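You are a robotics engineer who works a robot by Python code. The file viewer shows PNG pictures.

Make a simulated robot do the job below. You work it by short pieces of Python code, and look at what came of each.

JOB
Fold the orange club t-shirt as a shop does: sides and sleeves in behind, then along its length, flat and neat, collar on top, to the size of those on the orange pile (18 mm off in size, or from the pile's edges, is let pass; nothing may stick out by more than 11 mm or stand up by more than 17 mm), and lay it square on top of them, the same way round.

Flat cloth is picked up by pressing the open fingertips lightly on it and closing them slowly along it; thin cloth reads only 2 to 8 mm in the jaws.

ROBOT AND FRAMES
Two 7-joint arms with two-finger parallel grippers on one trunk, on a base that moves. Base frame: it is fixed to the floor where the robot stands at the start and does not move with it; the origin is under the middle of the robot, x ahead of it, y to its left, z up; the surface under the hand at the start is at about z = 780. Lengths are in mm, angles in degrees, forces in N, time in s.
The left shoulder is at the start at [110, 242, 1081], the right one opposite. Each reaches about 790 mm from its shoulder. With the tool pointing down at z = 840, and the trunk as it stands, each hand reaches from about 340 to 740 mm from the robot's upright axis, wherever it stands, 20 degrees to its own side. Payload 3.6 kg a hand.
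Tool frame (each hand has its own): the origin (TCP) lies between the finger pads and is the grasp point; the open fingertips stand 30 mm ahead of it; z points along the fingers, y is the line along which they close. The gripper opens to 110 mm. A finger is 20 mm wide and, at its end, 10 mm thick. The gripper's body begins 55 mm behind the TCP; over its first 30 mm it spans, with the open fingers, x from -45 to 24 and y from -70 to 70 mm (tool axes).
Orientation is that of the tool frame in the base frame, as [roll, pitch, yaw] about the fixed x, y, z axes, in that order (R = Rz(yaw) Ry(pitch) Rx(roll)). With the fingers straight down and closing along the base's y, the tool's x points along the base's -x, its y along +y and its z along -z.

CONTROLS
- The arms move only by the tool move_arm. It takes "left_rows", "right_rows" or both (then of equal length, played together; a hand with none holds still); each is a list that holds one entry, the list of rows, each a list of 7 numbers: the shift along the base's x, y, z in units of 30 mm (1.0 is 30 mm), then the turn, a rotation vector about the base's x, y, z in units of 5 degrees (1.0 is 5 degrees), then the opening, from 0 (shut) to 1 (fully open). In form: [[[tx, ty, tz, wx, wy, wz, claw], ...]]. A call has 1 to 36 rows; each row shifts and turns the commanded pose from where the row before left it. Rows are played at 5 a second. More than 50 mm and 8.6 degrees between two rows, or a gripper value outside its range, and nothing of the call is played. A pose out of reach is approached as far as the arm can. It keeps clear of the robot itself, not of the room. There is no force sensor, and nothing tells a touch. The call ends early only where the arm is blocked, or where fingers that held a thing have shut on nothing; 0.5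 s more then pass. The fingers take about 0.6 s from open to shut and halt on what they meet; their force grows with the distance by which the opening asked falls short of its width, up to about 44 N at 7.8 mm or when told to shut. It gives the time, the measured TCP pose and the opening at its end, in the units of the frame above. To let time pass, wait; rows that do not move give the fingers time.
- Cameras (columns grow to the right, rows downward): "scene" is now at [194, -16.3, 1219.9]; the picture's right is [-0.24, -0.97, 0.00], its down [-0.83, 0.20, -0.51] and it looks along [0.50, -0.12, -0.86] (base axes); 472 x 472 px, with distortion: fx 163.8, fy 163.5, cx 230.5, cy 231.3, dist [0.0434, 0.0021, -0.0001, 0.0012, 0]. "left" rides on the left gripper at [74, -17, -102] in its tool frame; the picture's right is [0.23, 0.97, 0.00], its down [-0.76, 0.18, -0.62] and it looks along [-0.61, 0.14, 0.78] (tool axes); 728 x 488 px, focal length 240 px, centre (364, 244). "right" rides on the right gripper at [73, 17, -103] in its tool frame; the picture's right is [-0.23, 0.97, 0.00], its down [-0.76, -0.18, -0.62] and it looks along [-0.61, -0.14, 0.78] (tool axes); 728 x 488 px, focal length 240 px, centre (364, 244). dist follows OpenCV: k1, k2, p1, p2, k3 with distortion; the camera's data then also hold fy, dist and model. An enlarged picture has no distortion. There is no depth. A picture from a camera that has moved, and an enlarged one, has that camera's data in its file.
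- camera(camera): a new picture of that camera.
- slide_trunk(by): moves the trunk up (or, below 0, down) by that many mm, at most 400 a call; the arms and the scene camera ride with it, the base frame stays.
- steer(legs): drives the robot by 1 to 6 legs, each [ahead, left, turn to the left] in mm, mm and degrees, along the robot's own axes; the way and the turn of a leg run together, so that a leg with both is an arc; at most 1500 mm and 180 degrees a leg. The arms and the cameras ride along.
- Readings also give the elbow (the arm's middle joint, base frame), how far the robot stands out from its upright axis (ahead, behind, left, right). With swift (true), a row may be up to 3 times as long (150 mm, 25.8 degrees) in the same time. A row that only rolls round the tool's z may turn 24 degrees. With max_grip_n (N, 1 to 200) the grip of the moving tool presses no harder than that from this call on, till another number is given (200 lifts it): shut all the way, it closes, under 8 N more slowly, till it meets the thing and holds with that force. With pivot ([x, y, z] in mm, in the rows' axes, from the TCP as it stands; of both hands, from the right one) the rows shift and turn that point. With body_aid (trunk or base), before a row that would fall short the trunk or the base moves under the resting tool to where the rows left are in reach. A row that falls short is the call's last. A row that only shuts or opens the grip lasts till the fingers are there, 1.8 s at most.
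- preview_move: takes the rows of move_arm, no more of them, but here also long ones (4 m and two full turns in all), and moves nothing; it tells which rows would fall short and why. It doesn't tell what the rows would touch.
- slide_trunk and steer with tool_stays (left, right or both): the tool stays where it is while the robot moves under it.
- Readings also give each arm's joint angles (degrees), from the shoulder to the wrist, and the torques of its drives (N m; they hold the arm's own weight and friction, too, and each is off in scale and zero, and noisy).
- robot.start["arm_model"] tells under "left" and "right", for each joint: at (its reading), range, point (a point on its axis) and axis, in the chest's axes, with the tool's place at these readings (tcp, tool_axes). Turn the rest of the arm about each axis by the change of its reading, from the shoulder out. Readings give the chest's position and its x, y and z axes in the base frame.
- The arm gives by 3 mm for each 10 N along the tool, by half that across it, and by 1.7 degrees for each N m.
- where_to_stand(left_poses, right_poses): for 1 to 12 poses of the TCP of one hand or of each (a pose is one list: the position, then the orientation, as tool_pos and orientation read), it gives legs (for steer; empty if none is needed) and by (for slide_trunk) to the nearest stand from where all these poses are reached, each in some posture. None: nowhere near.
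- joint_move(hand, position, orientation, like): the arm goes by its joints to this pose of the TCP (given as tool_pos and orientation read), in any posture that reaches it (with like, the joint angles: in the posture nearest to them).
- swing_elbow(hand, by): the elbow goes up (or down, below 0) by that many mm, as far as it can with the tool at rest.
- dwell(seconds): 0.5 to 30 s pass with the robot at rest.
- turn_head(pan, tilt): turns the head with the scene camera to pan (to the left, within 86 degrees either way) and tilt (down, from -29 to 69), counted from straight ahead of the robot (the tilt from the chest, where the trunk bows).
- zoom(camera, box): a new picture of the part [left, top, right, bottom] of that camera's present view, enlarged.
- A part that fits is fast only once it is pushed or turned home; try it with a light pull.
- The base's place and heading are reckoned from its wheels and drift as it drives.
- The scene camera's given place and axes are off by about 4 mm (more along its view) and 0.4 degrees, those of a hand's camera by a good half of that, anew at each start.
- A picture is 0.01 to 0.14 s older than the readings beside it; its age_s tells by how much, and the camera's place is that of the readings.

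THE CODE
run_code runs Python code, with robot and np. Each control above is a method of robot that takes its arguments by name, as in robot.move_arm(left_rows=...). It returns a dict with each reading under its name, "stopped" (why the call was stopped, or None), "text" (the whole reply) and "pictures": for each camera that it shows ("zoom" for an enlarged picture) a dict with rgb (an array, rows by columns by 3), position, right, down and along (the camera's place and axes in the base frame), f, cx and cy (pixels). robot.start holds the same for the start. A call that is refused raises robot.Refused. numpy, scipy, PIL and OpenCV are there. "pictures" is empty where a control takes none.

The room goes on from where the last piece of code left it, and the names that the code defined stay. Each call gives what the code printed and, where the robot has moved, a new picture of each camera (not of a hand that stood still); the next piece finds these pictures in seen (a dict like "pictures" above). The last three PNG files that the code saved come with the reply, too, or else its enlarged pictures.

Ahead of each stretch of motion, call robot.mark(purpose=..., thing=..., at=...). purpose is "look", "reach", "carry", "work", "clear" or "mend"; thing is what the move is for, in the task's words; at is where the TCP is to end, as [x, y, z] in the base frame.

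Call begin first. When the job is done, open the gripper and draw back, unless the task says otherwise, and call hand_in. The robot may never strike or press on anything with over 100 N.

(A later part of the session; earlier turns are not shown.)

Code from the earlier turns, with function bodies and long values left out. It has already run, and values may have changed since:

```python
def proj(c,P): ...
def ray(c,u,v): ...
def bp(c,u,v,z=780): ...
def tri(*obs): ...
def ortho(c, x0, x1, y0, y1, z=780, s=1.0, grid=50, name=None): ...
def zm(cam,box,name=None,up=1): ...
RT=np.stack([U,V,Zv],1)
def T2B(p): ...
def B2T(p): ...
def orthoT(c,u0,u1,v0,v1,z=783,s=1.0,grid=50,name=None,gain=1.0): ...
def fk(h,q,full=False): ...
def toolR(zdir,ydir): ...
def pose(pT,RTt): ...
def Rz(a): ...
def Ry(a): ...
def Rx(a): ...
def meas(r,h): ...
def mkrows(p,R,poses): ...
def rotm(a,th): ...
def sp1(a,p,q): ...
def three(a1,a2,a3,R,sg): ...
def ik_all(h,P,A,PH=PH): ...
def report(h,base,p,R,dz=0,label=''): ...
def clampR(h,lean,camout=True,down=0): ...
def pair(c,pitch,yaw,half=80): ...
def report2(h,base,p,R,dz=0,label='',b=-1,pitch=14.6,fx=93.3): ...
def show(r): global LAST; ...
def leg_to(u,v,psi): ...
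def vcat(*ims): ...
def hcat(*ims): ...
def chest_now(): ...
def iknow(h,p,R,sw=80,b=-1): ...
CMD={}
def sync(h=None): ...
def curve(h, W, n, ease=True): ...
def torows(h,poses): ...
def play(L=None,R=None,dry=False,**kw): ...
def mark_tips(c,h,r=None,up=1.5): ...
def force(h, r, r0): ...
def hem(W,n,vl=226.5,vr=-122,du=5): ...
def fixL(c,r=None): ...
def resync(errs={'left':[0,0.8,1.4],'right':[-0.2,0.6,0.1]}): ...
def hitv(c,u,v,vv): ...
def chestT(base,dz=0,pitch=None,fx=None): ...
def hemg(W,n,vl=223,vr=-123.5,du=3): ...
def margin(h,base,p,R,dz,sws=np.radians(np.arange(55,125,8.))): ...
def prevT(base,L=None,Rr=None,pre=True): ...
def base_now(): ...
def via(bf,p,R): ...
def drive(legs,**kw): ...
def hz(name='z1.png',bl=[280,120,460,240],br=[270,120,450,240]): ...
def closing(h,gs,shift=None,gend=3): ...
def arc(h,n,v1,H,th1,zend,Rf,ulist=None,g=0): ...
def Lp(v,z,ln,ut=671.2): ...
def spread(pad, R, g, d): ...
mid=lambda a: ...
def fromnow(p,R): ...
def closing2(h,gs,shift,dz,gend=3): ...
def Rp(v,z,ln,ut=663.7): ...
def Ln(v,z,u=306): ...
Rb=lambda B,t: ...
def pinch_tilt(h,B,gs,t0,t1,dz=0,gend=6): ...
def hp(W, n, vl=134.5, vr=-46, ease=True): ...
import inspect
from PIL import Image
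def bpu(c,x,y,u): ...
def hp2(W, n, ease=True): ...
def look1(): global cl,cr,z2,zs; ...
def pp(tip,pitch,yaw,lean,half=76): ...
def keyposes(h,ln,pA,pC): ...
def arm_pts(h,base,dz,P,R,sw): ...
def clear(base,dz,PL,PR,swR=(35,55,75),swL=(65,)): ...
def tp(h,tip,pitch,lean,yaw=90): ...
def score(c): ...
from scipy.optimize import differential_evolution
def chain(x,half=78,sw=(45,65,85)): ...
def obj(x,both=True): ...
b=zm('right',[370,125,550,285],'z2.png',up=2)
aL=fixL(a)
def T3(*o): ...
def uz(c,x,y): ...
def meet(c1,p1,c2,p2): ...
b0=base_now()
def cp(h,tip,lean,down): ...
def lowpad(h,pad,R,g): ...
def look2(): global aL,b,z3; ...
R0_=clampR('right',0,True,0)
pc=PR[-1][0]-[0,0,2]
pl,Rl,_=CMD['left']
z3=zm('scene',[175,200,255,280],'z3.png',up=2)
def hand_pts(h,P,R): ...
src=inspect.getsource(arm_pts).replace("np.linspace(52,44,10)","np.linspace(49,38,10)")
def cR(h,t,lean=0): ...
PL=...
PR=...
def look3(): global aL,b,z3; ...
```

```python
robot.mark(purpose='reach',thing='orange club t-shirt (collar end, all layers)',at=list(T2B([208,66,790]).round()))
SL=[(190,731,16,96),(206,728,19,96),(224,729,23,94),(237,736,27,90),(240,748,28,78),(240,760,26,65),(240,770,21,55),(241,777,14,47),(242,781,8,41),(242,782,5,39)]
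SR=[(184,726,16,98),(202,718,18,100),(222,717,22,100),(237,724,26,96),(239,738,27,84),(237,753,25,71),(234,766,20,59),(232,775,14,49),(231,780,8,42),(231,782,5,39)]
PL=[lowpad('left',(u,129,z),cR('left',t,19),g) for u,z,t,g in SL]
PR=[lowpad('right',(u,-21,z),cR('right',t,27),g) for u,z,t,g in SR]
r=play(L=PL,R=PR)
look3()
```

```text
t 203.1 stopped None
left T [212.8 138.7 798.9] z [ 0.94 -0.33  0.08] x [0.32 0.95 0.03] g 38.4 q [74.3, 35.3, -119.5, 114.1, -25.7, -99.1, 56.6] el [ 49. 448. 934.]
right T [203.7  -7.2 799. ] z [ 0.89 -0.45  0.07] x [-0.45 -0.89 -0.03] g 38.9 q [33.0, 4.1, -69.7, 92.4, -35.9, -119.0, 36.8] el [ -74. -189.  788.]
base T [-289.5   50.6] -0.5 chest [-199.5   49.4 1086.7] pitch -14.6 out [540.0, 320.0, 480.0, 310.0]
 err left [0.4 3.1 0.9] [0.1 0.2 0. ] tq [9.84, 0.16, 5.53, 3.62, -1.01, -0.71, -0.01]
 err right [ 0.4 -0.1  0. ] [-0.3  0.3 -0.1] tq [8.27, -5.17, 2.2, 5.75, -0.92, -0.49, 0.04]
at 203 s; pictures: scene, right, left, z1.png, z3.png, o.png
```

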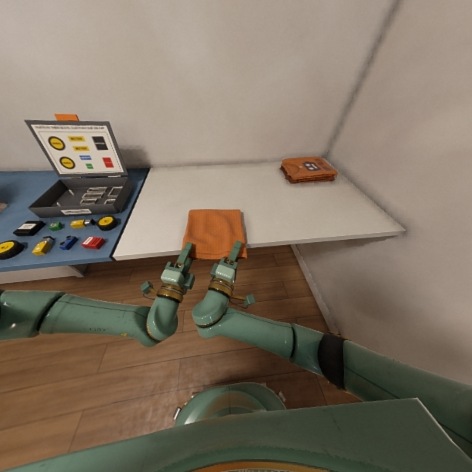

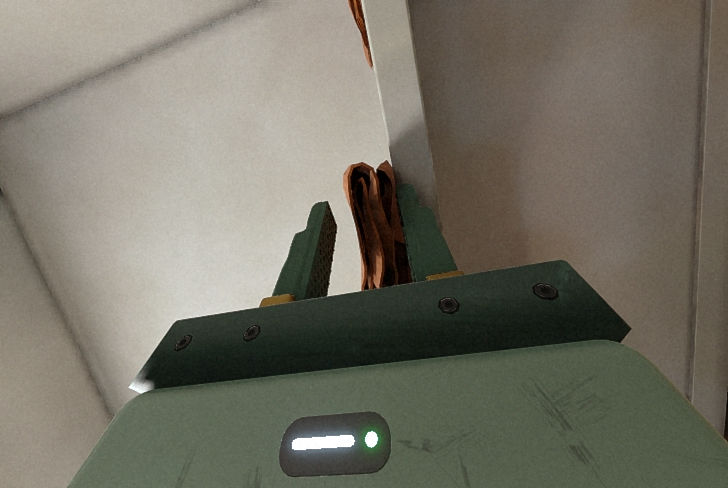

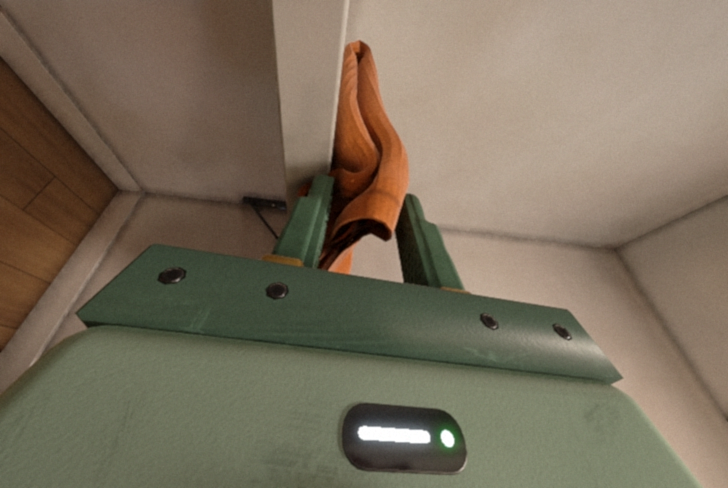

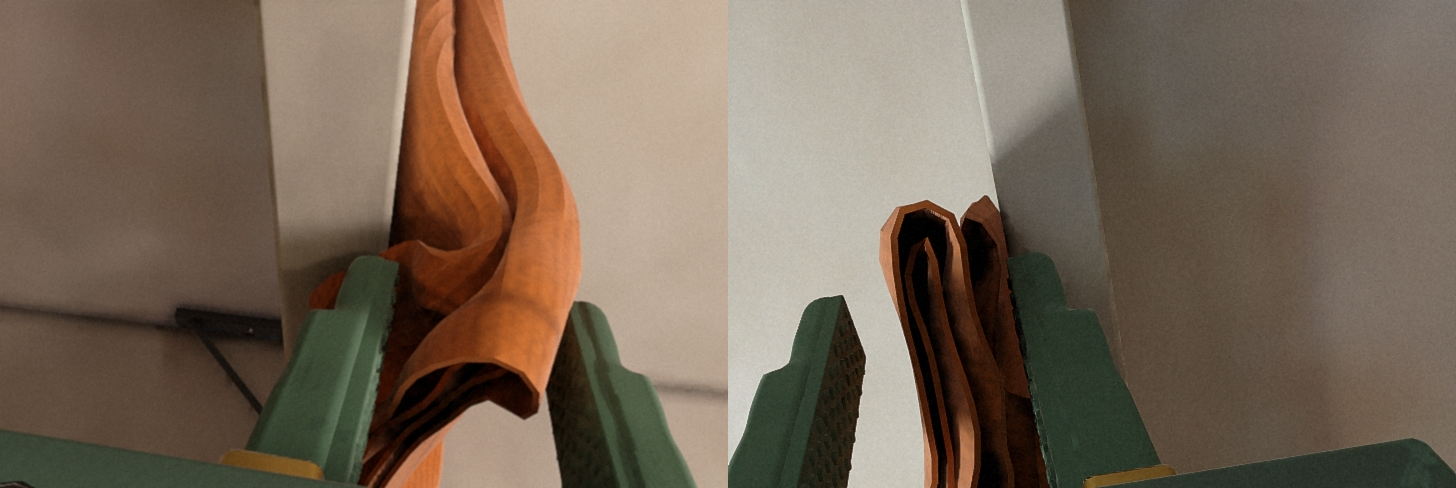

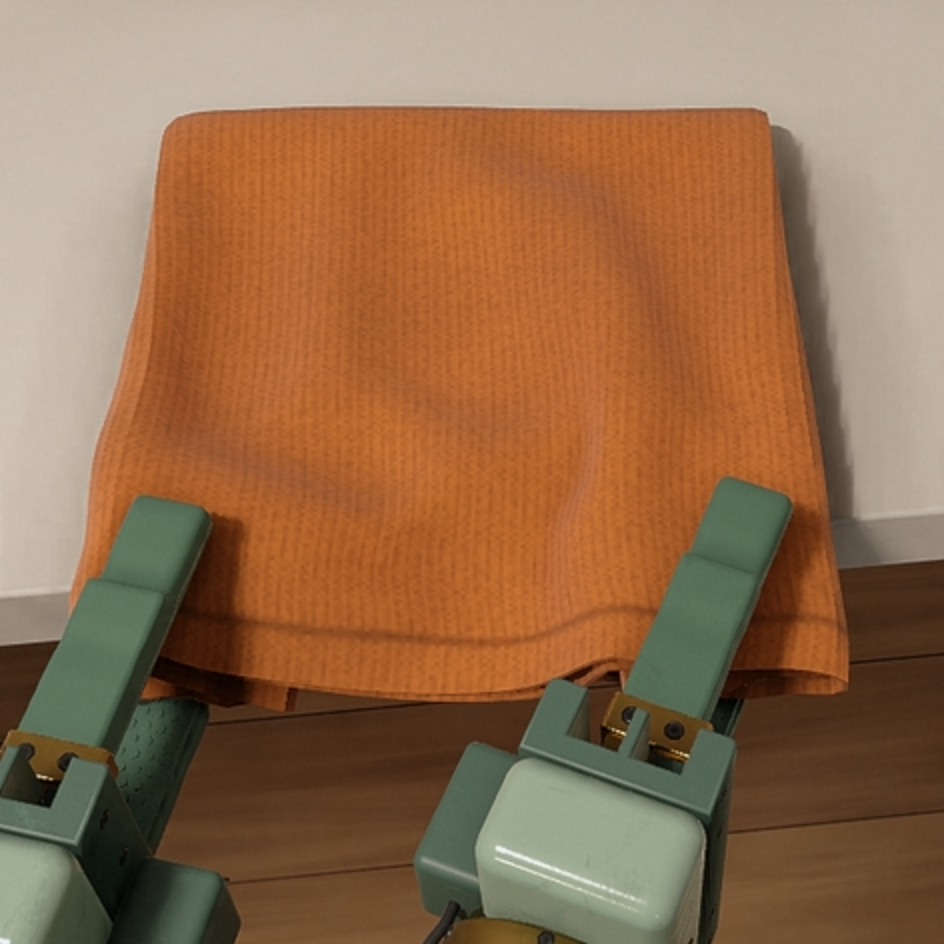

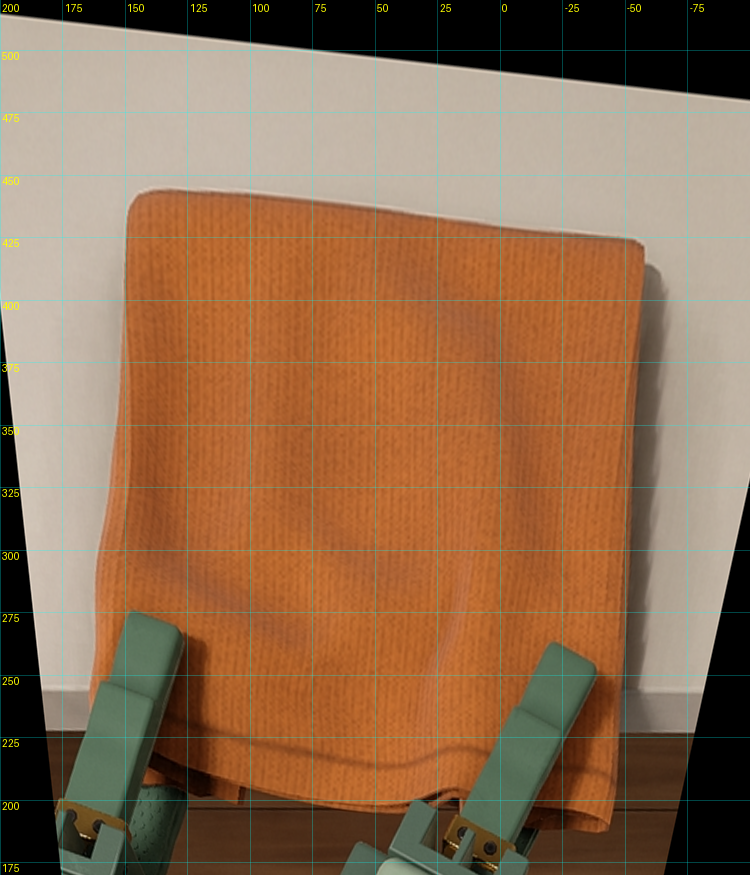

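```python
zl=zm('left',[275,130,425,280],'z1.png',up=2)
zr=zm('right',[330,150,450,295],'z2.png',up=2)
```

```text
at 203 s; pictures: z1.png, z2.png
```

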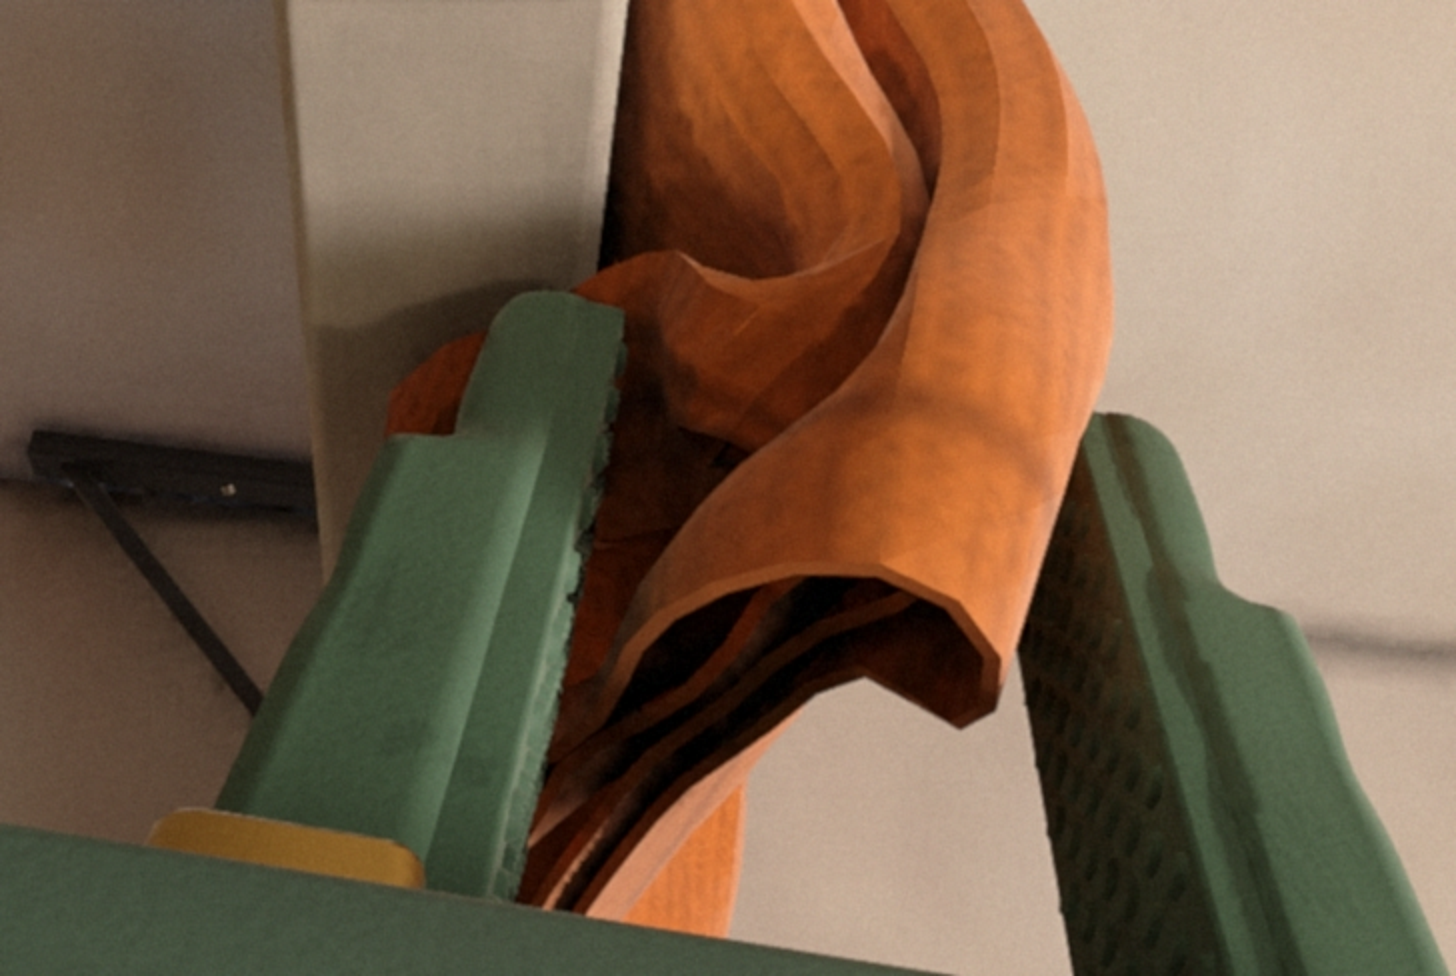

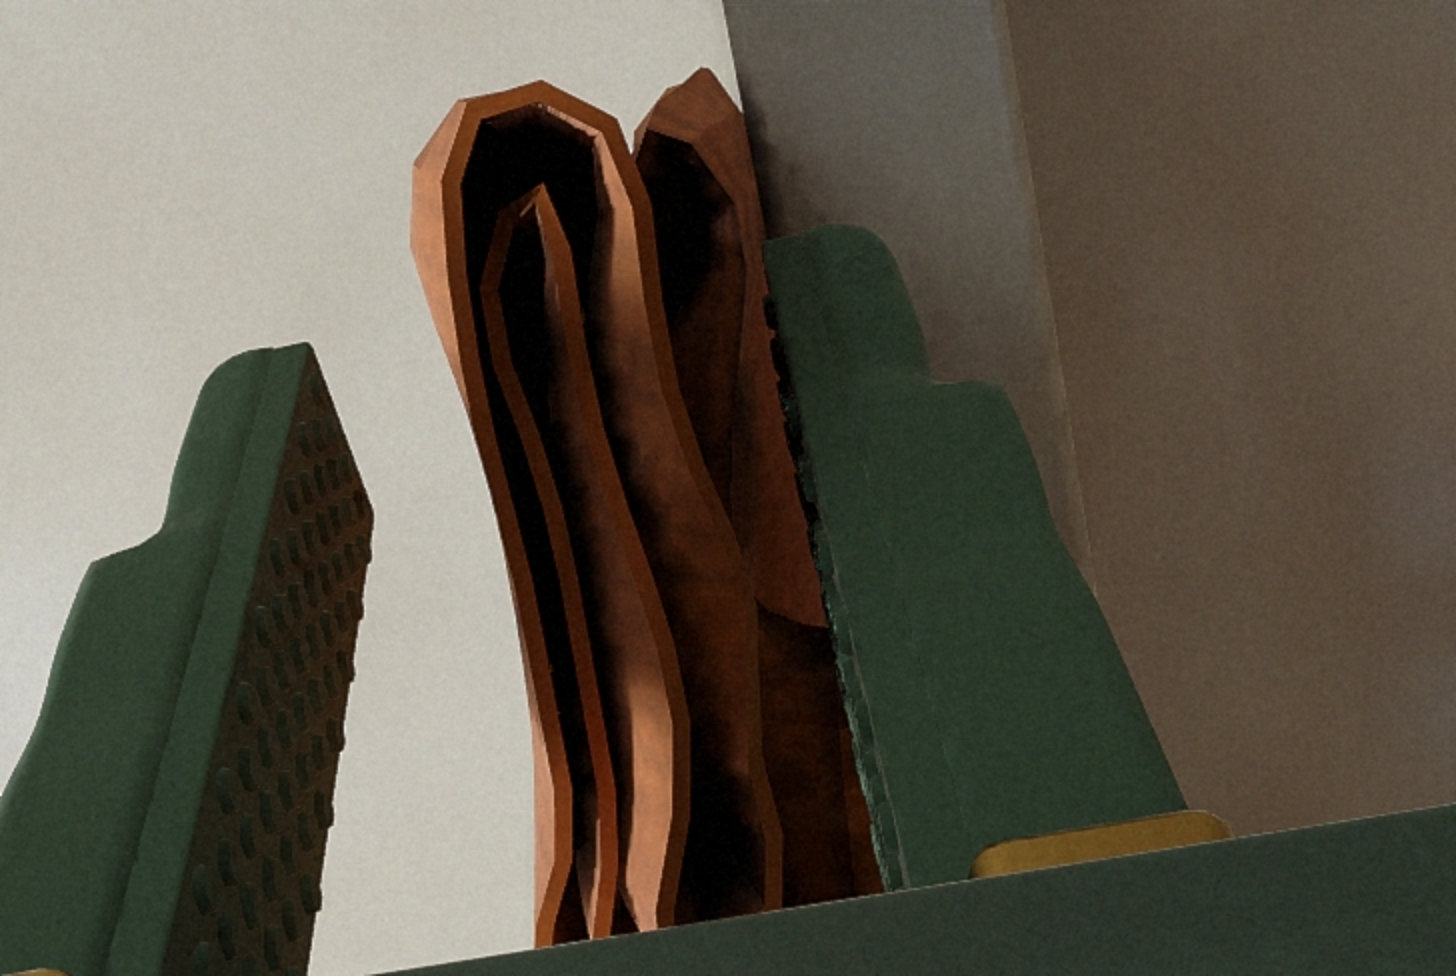

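```python
robot.mark(purpose='reach',thing='orange club t-shirt (collar end, all layers)',at=list(T2B([200,66,792]).round()))
PR=[lowpad('right',(231,-21,z),cR('right',t,27),g) for z,t,g in ((783,4,29),(784,3,20),(784,3,12))]
pc=PR[-1][0]-[0,0,2];PR+=[(pc,PR[-1][1],0)]*2
PL=[lowpad('left',(u,129,z),cR('left',t,19),g) for u,z,t,g in ((239,783,5,40),(233,784,6,42),(227,785,7,44),(223,786,8,44),(222,786,8,44))]
r=play(L=PL,R=PR)
zl=zm('left',[255,110,425,280],'z1.png',up=2)
z3=zm('scene',[175,200,255,280],'z3.png',up=2)
```

```text
t 204.6 stopped None
left T [191.1 138.6 803.7] z [ 0.94 -0.32  0.13] x [0.32 0.95 0.04] g 42.5 q [72.1, 35.4, -120.3, 115.8, -28.3, -104.0, 57.0] el [ 43. 449. 925.]
right T [204.7  -8.  786.7] z [ 0.89 -0.46  0.05] x [-0.46 -0.89 -0.02] g 7.0 q [32.4, 3.9, -69.3, 91.1, -35.2, -118.0, 37.0] el [ -77. -188.  787.]
base T [-289.5   50.6] -0.5 chest [-199.6   49.4 1086.8] pitch -14.6 out [530.0, 320.0, 480.0, 310.0]
 err left [-0.   3.1  0.9] [-0.3  0.2  0. ] tq [9.42, 0.92, 5.22, 4.37, -1.02, -0.77, -0.01]
 err right [ 0.1 -0.9  0.2] [-0.1  0.  -0.1] tq [8.14, -4.84, 2.18, 6.08, -0.89, -0.5, 0.0]
at 205 s; pictures: scene, right, left, z1.png, z3.png
```

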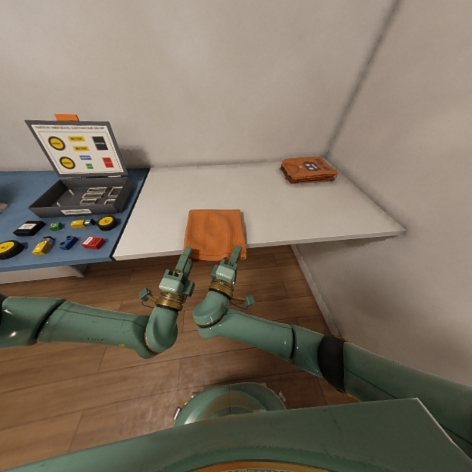

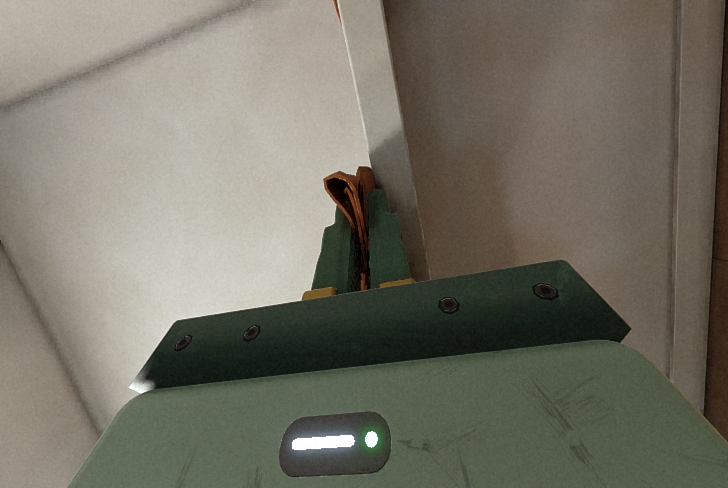

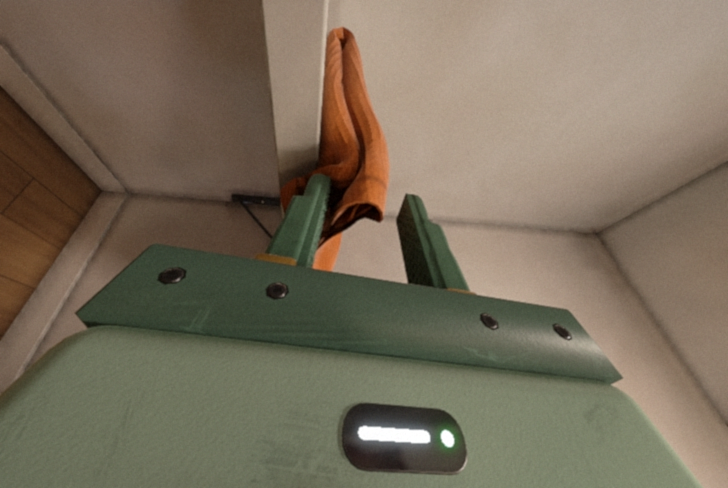

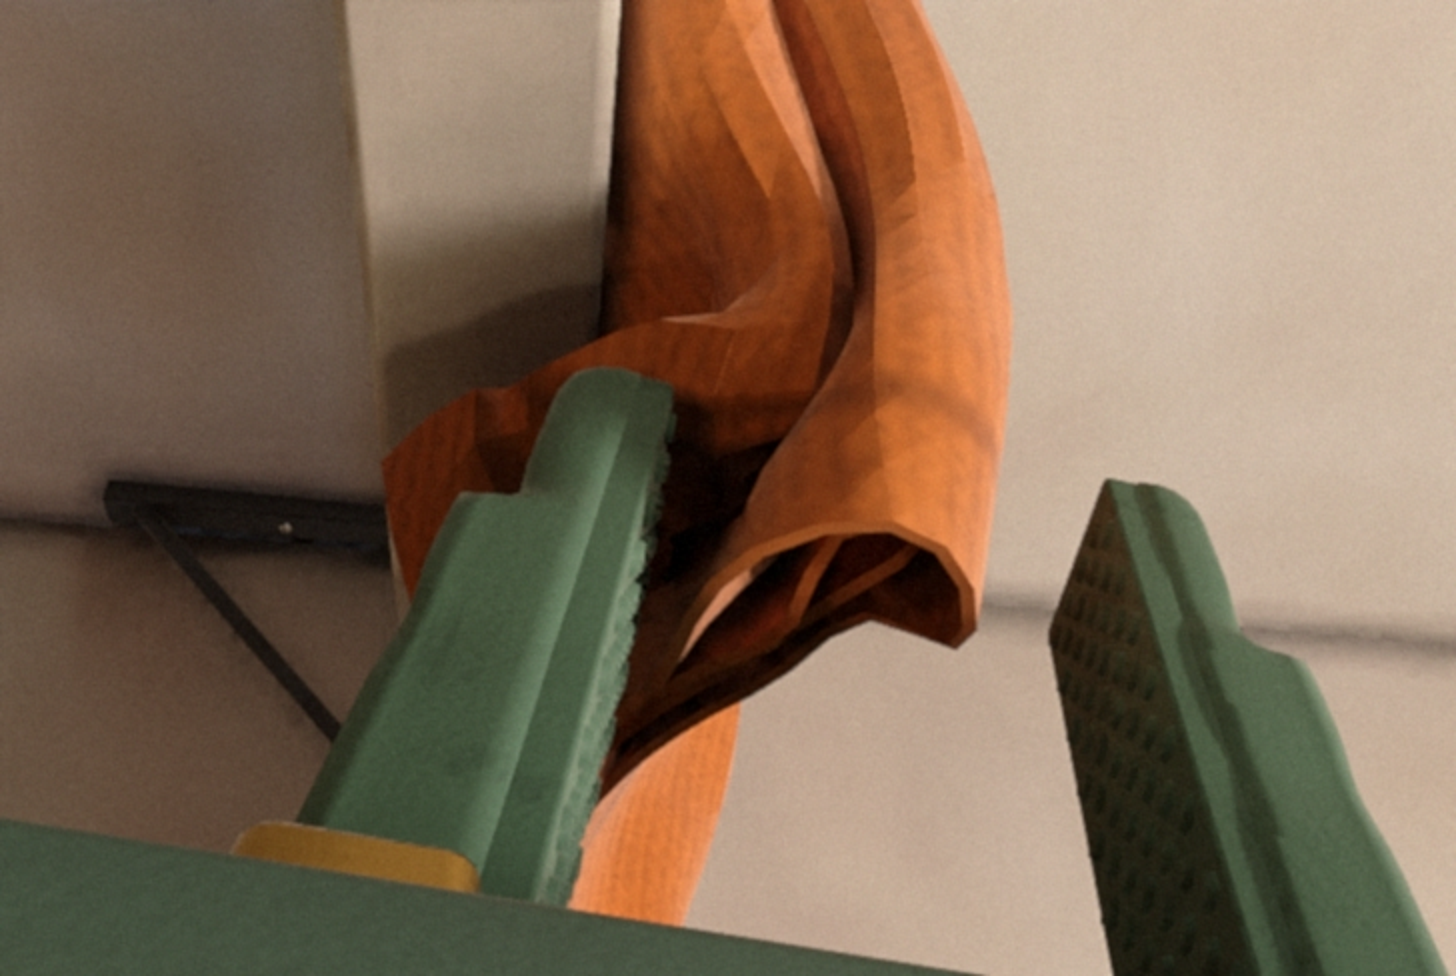

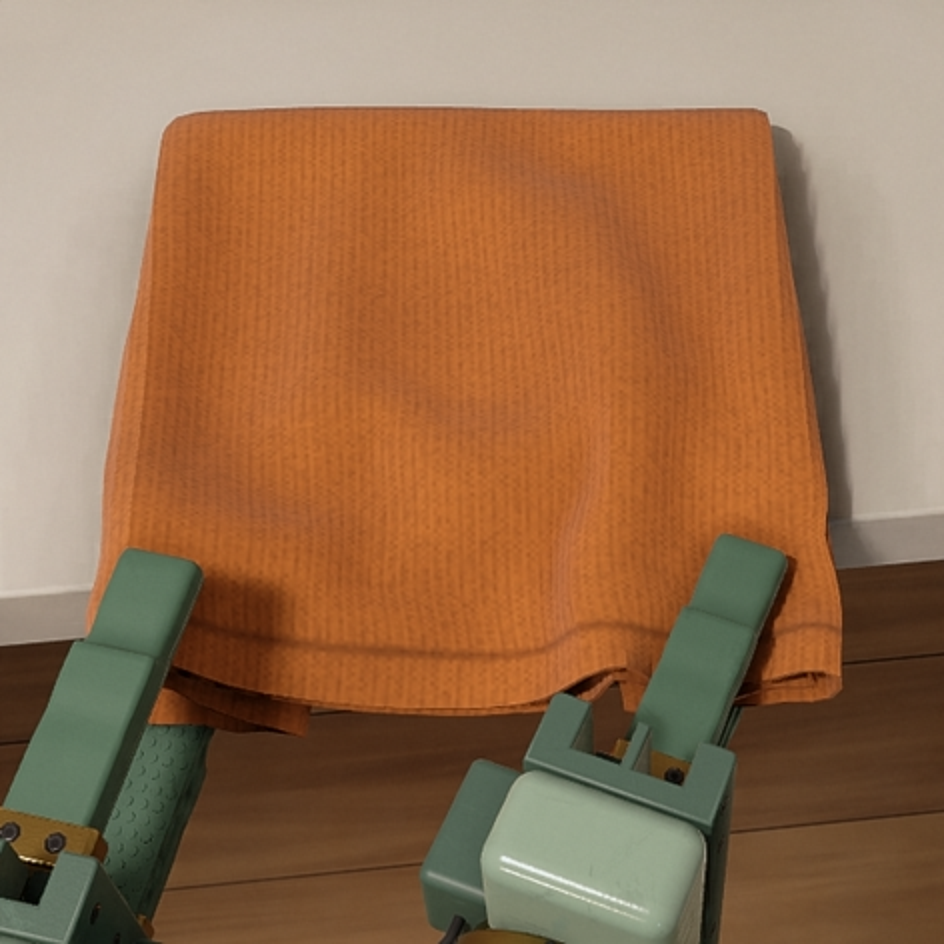

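```python
robot.mark(purpose='mend',thing='orange club t-shirt (left shoulder)',at=list(T2B([178,128,765]).round()))
PL=[lowpad('left',(u,v,z),cR('left',t,l),g) for u,v,z,t,l,g in ((218,129,781,9,19,50),(210,128,770,10,20,62),(203,125,755,9,21,76),(199,121,738,7,22,90),(201,117,724,5,23,100),(204,116,719,4,23,104))]
r=play(L=PL)
zl=zm('left',[215,80,425,280],'z1.png',up=2)
z3=zm('scene',[175,200,255,280],'z3.png',up=2)
```

```text
t 206.0 stopped None
left T [172.4 127.9 769.2] z [ 0.92 -0.39  0.07] x [0.39 0.92 0.03] g 103.4 q [70.7, 33.5, -124.0, 113.2, -30.1, -101.4, 59.0] el [ 42. 441. 915.]
right T [204.6  -7.9 786.9] z [ 0.89 -0.46  0.05] x [-0.46 -0.89 -0.02] g 7.0 q [32.5, 3.9, -69.3, 91.2, -35.2, -118.1, 36.9] el [ -77. -188.  786.]
base T [-289.5   50.6] -0.5 chest [-199.4   49.5 1086.2] pitch -14.6 out [530.0, 320.0, 470.0, 310.0]
 err left [-0.8  3.3  1.3] [ 0.1 -0.2 -0.1] tq [9.63, 0.12, 5.07, 4.05, -0.85, -0.62, -0.05]
 err right [ 0.  -0.8  0.4] [-0.1  0.  -0.1] tq [8.41, -4.43, 2.18, 6.01, -0.9, -0.48, 0.05]
at 206 s; pictures: scene, left, z1.png, z3.png
```

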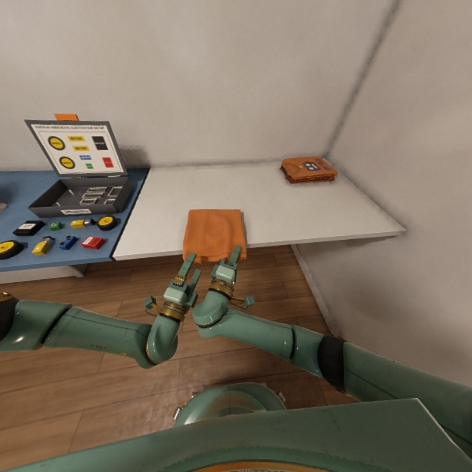

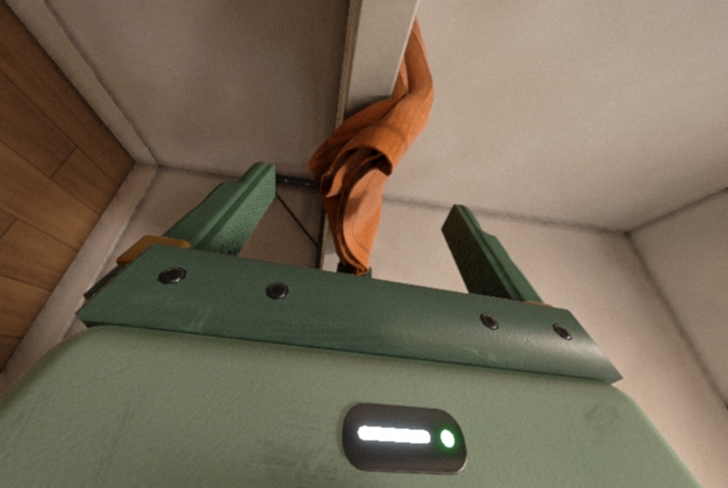

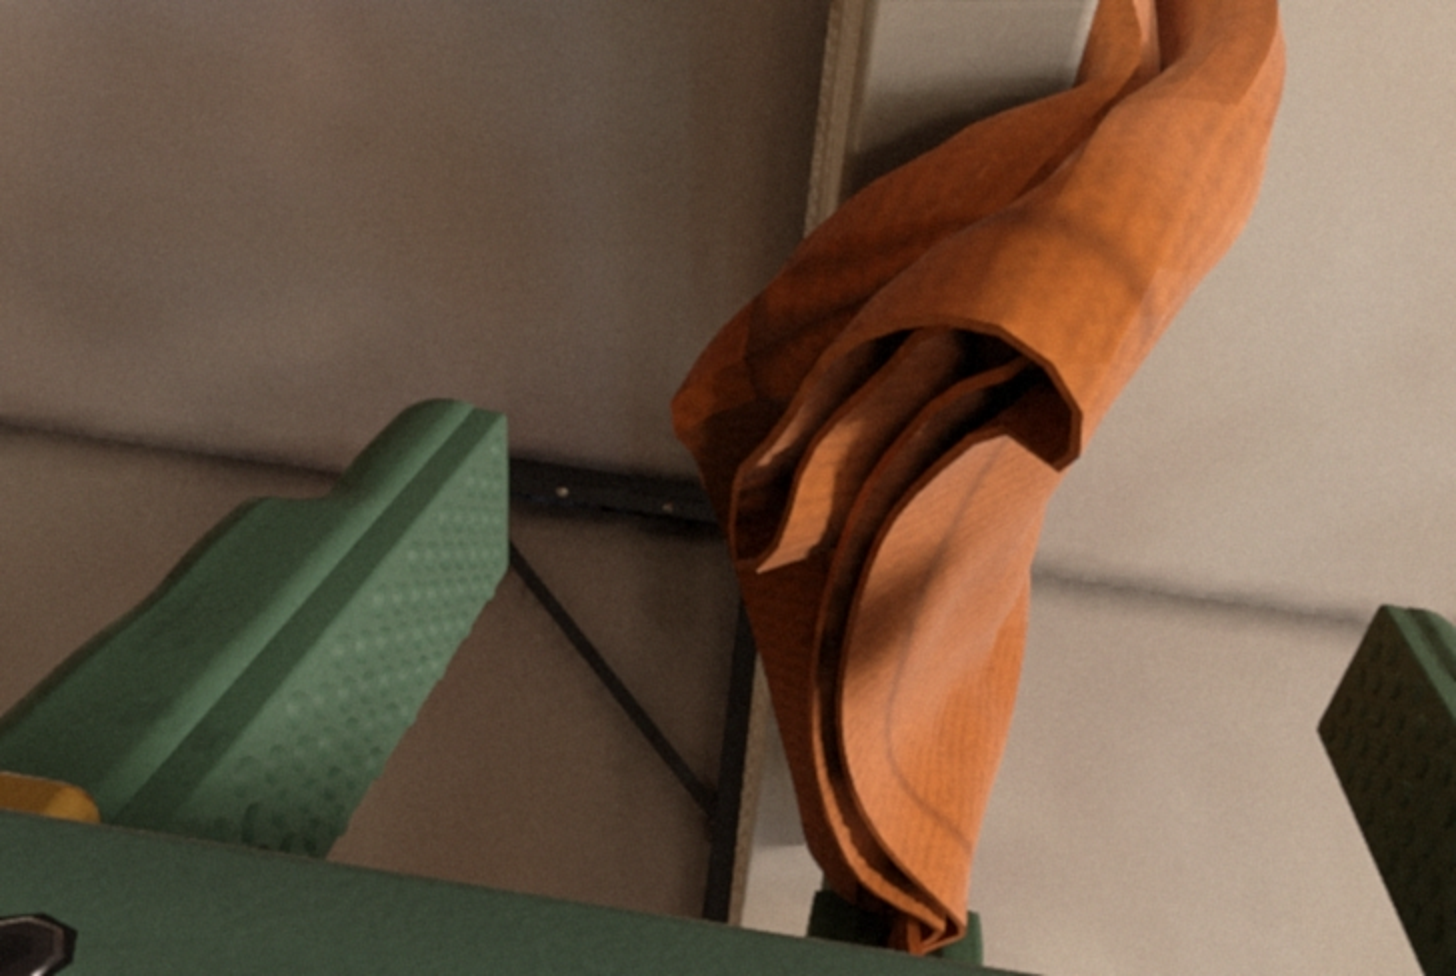

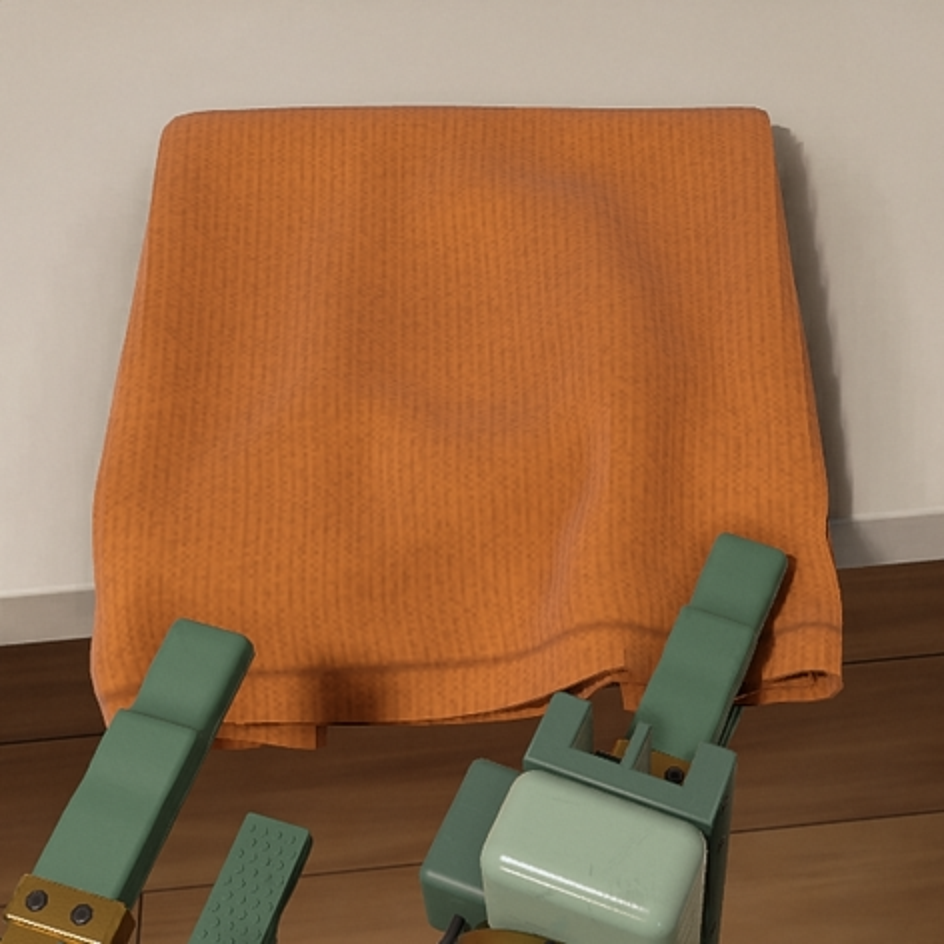

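```python
zL=fixL(zl)
def bpv(c,x,y,v):
    d=RT.T@ray(c,x,y);p=B2T(c['position']);return (p+d*(v-p[1])/d[1]).round(1)
for nm,px in (('tip',(672,405)),('seam',(745,310)),('sh',(805,235)),('sh2',(850,195)),('sh3',(980,120)),('flap',(735,490)),('tbl bot',(850,160)),('tbl top',(1082,60))):
    print(nm,[bpv(zL,px[0]/2,px[1]/2,v).tolist() for v in (105,115,125,135,150)])
print(B2T(zL['position']))
```

```text
tip [[234.5, 105.0, 732.7], [224.4, 115.0, 733.9], [214.3, 125.0, 735.1], [204.3, 135.0, 736.3], [189.1, 150.0, 738.1]]
seam [[256.6, 105.0, 740.9], [244.8, 115.0, 741.4], [233.0, 125.0, 742.0], [221.1, 135.0, 742.5], [203.4, 150.0, 743.3]]
sh [[276.5, 105.0, 748.5], [263.1, 115.0, 748.5], [249.7, 125.0, 748.4], [236.3, 135.0, 748.4], [216.3, 150.0, 748.3]]
sh2 [[288.8, 105.0, 755.2], [274.5, 115.0, 754.6], [260.1, 125.0, 754.0], [245.7, 135.0, 753.5], [224.2, 150.0, 752.6]]
sh3 [[317.5, 105.0, 777.5], [300.9, 115.0, 775.2], [284.3, 125.0, 772.9], [267.7, 135.0, 770.5], [242.8, 150.0, 767.0]]
flap [[220.7, 105.0, 743.0], [211.7, 115.0, 743.4], [202.7, 125.0, 743.8], [193.7, 135.0, 744.2], [180.2, 150.0, 744.7]]
tbl bot [[298.1, 105.0, 754.7], [283.0, 115.0, 754.1], [267.9, 125.0, 753.6], [252.8, 135.0, 753.0], [230.2, 150.0, 752.2]]
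tbl top [[344.3, 105.0, 798.0], [325.6, 115.0, 794.1], [306.9, 125.0, 790.1], [288.1, 135.0, 786.2], [260.0, 150.0, 780.3]]
[106.55584076 231.96561444 747.85166878]
at 206 s; pictures: none, as the robot has not moved
```

```python
robot.mark(purpose='mend',thing='orange club t-shirt (left shoulder)',at=list(T2B([213,129,802]).round()))
S=[(220,112,720,4,104),(241,108,722,3,104),(255,106,726,2,101),(254,106,734,2,94),(246,106,743,2,84),(238,106,754,2,73),(233,106,767,2,60),(231,107,779,3,50),(234,110,783,4,45),(238,114,783,4,43),(241,117,783,4,42)]
r=play(L=[lowpad('left',(u,v,z),cR('left',t,23),g) for u,v,z,t,g in S])
zl=zm('left',[255,110,425,280],'z1.png',up=2)
z3=zm('scene',[175,200,255,280],'z3.png',up=2)
```

```text
t 208.7 stopped None
left T [212.4 128.2 801.8] z [ 0.92 -0.39  0.07] x [0.39 0.92 0.03] g 42.5 q [77.6, 34.7, -122.4, 114.5, -26.8, -95.8, 57.3] el [ 57. 446. 945.]
right T [204.7  -8.  786.8] z [ 0.89 -0.46  0.05] x [-0.46 -0.89 -0.02] g 7.0 q [32.4, 3.9, -69.3, 91.1, -35.2, -118.0, 37.0] el [ -77. -188.  787.]
base T [-289.5   50.6] -0.5 chest [-199.5   49.4 1086.6] pitch -14.6 out [540.0, 320.0, 470.0, 310.0]
 err left [0.1 2.7 0.8] [-0.  -0.2 -0.1] tq [10.46, -0.1, 5.68, 3.71, -1.0, -0.66, 0.0]
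 err right [ 0.1 -0.9  0.3] [-0.1  0.  -0.1] tq [8.09, -4.99, 2.16, 6.03, -0.89, -0.5, 0.01]
at 209 s; pictures: scene, left, z1.png, z3.png
```

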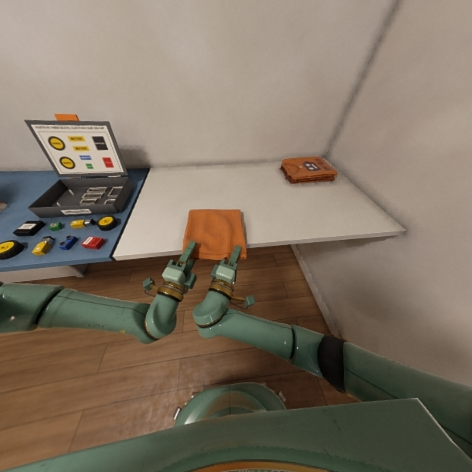

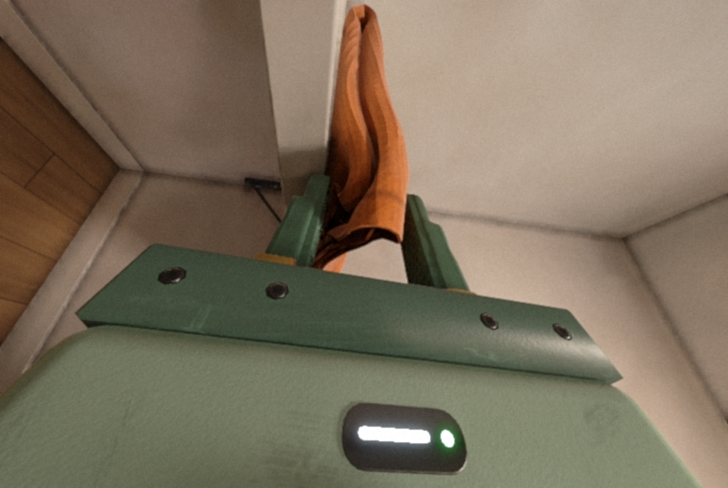

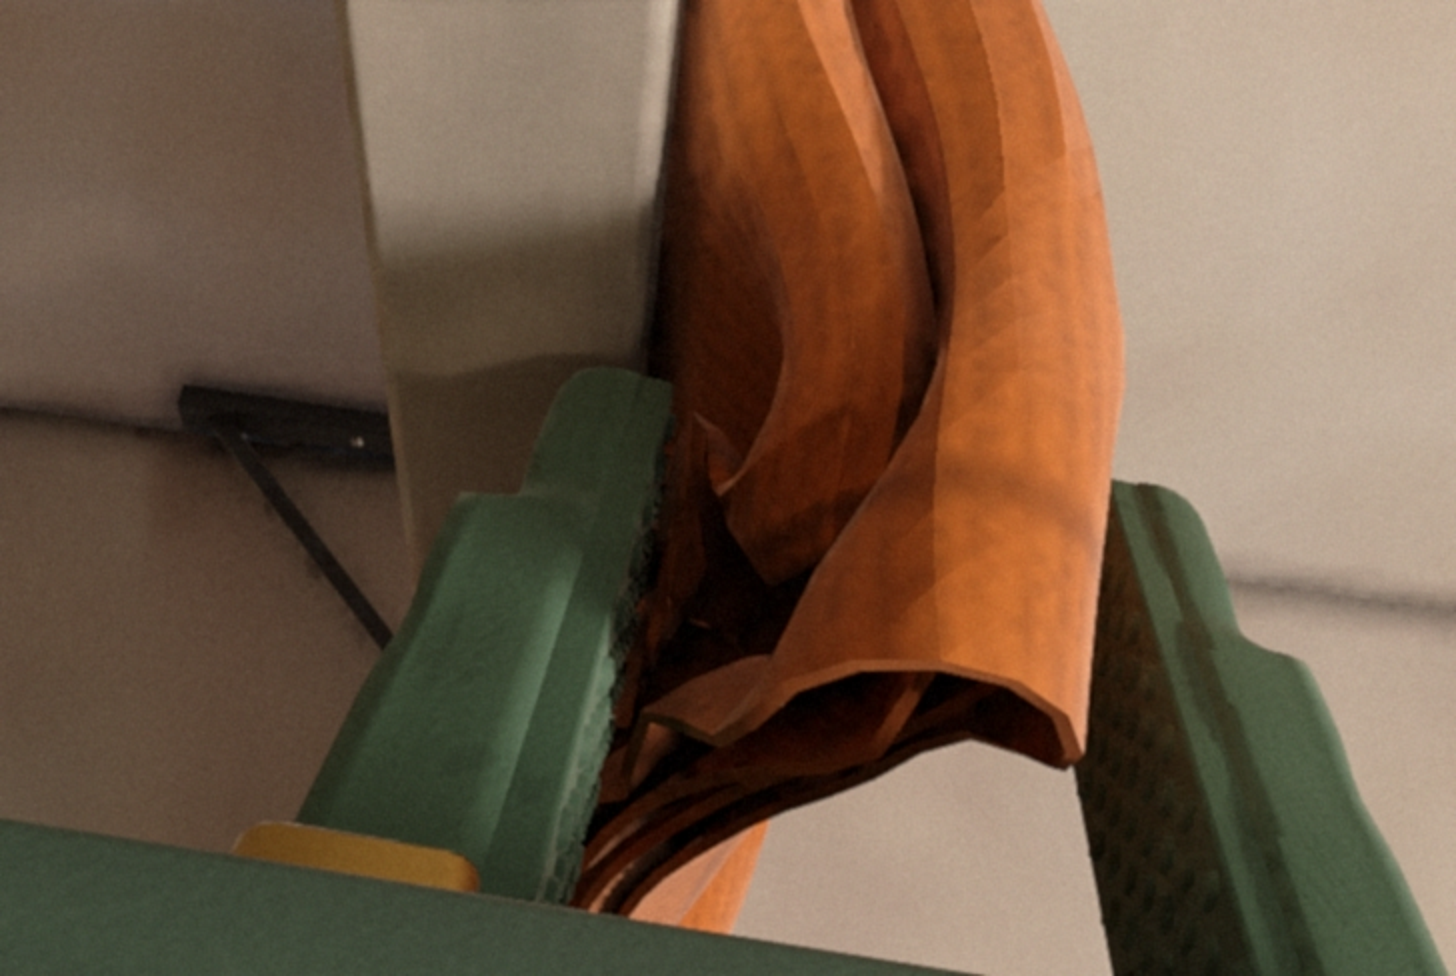

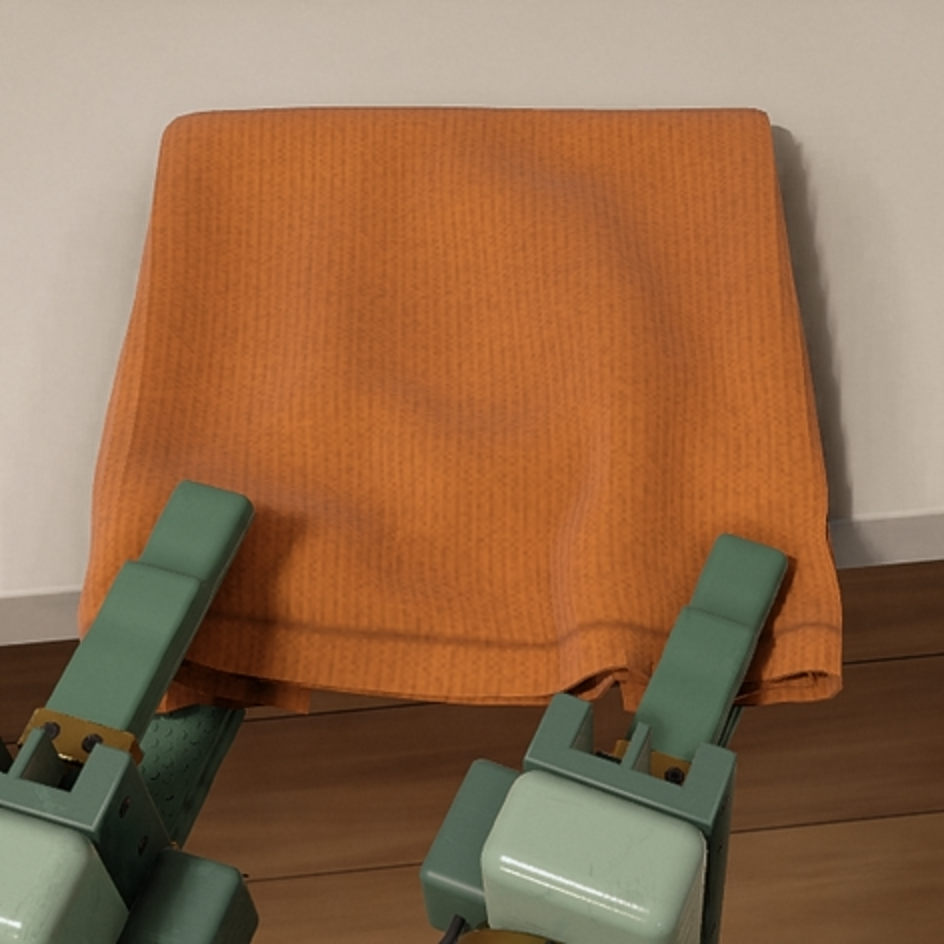

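```python
S=[(238,117,783,4,42),(234,117,784,4,41),(231,117,785,4,40)]
r=play(L=[lowpad('left',(u,v,z),cR('left',t,23),g) for u,v,z,t,g in S])
zl=zm('left',[290,150,400,272],'z1.png',up=2)
A=np.asarray(Image.open('z1.png')).astype(float);Image.fromarray(np.clip((A/255)**0.6*270,0,255).astype(np.uint8)).save('z1.png')
z3=zm('scene',[175,200,255,280],'z3.png',up=2)
```

```text
t 209.7 stopped None
left T [202.4 128.7 802.5] z [ 0.92 -0.39  0.07] x [0.39 0.92 0.03] g 39.6 q [76.6, 35.2, -122.3, 116.1, -27.1, -96.9, 56.5] el [ 54. 448. 942.]
right T [204.8  -8.  786.8] z [ 0.89 -0.46  0.05] x [-0.46 -0.89 -0.02] g 7.0 q [32.5, 3.9, -69.3, 91.1, -35.2, -118.0, 37.0] el [ -77. -188.  787.]
base T [-289.5   50.6] -0.5 chest [-199.5   49.4 1086.6] pitch -14.6 out [530.0, 320.0, 480.0, 310.0]
 err left [0.1 3.2 0.5] [-0.1 -0.1 -0.1] tq [10.5, 0.36, 5.27, 3.83, -0.95, -0.7, -0.02]
 err right [ 0.2 -0.9  0.3] [-0.1  0.  -0.1] tq [8.08, -4.74, 2.31, 6.07, -0.89, -0.5, 0.02]
at 210 s; pictures: scene, left, z1.png, z3.png
```

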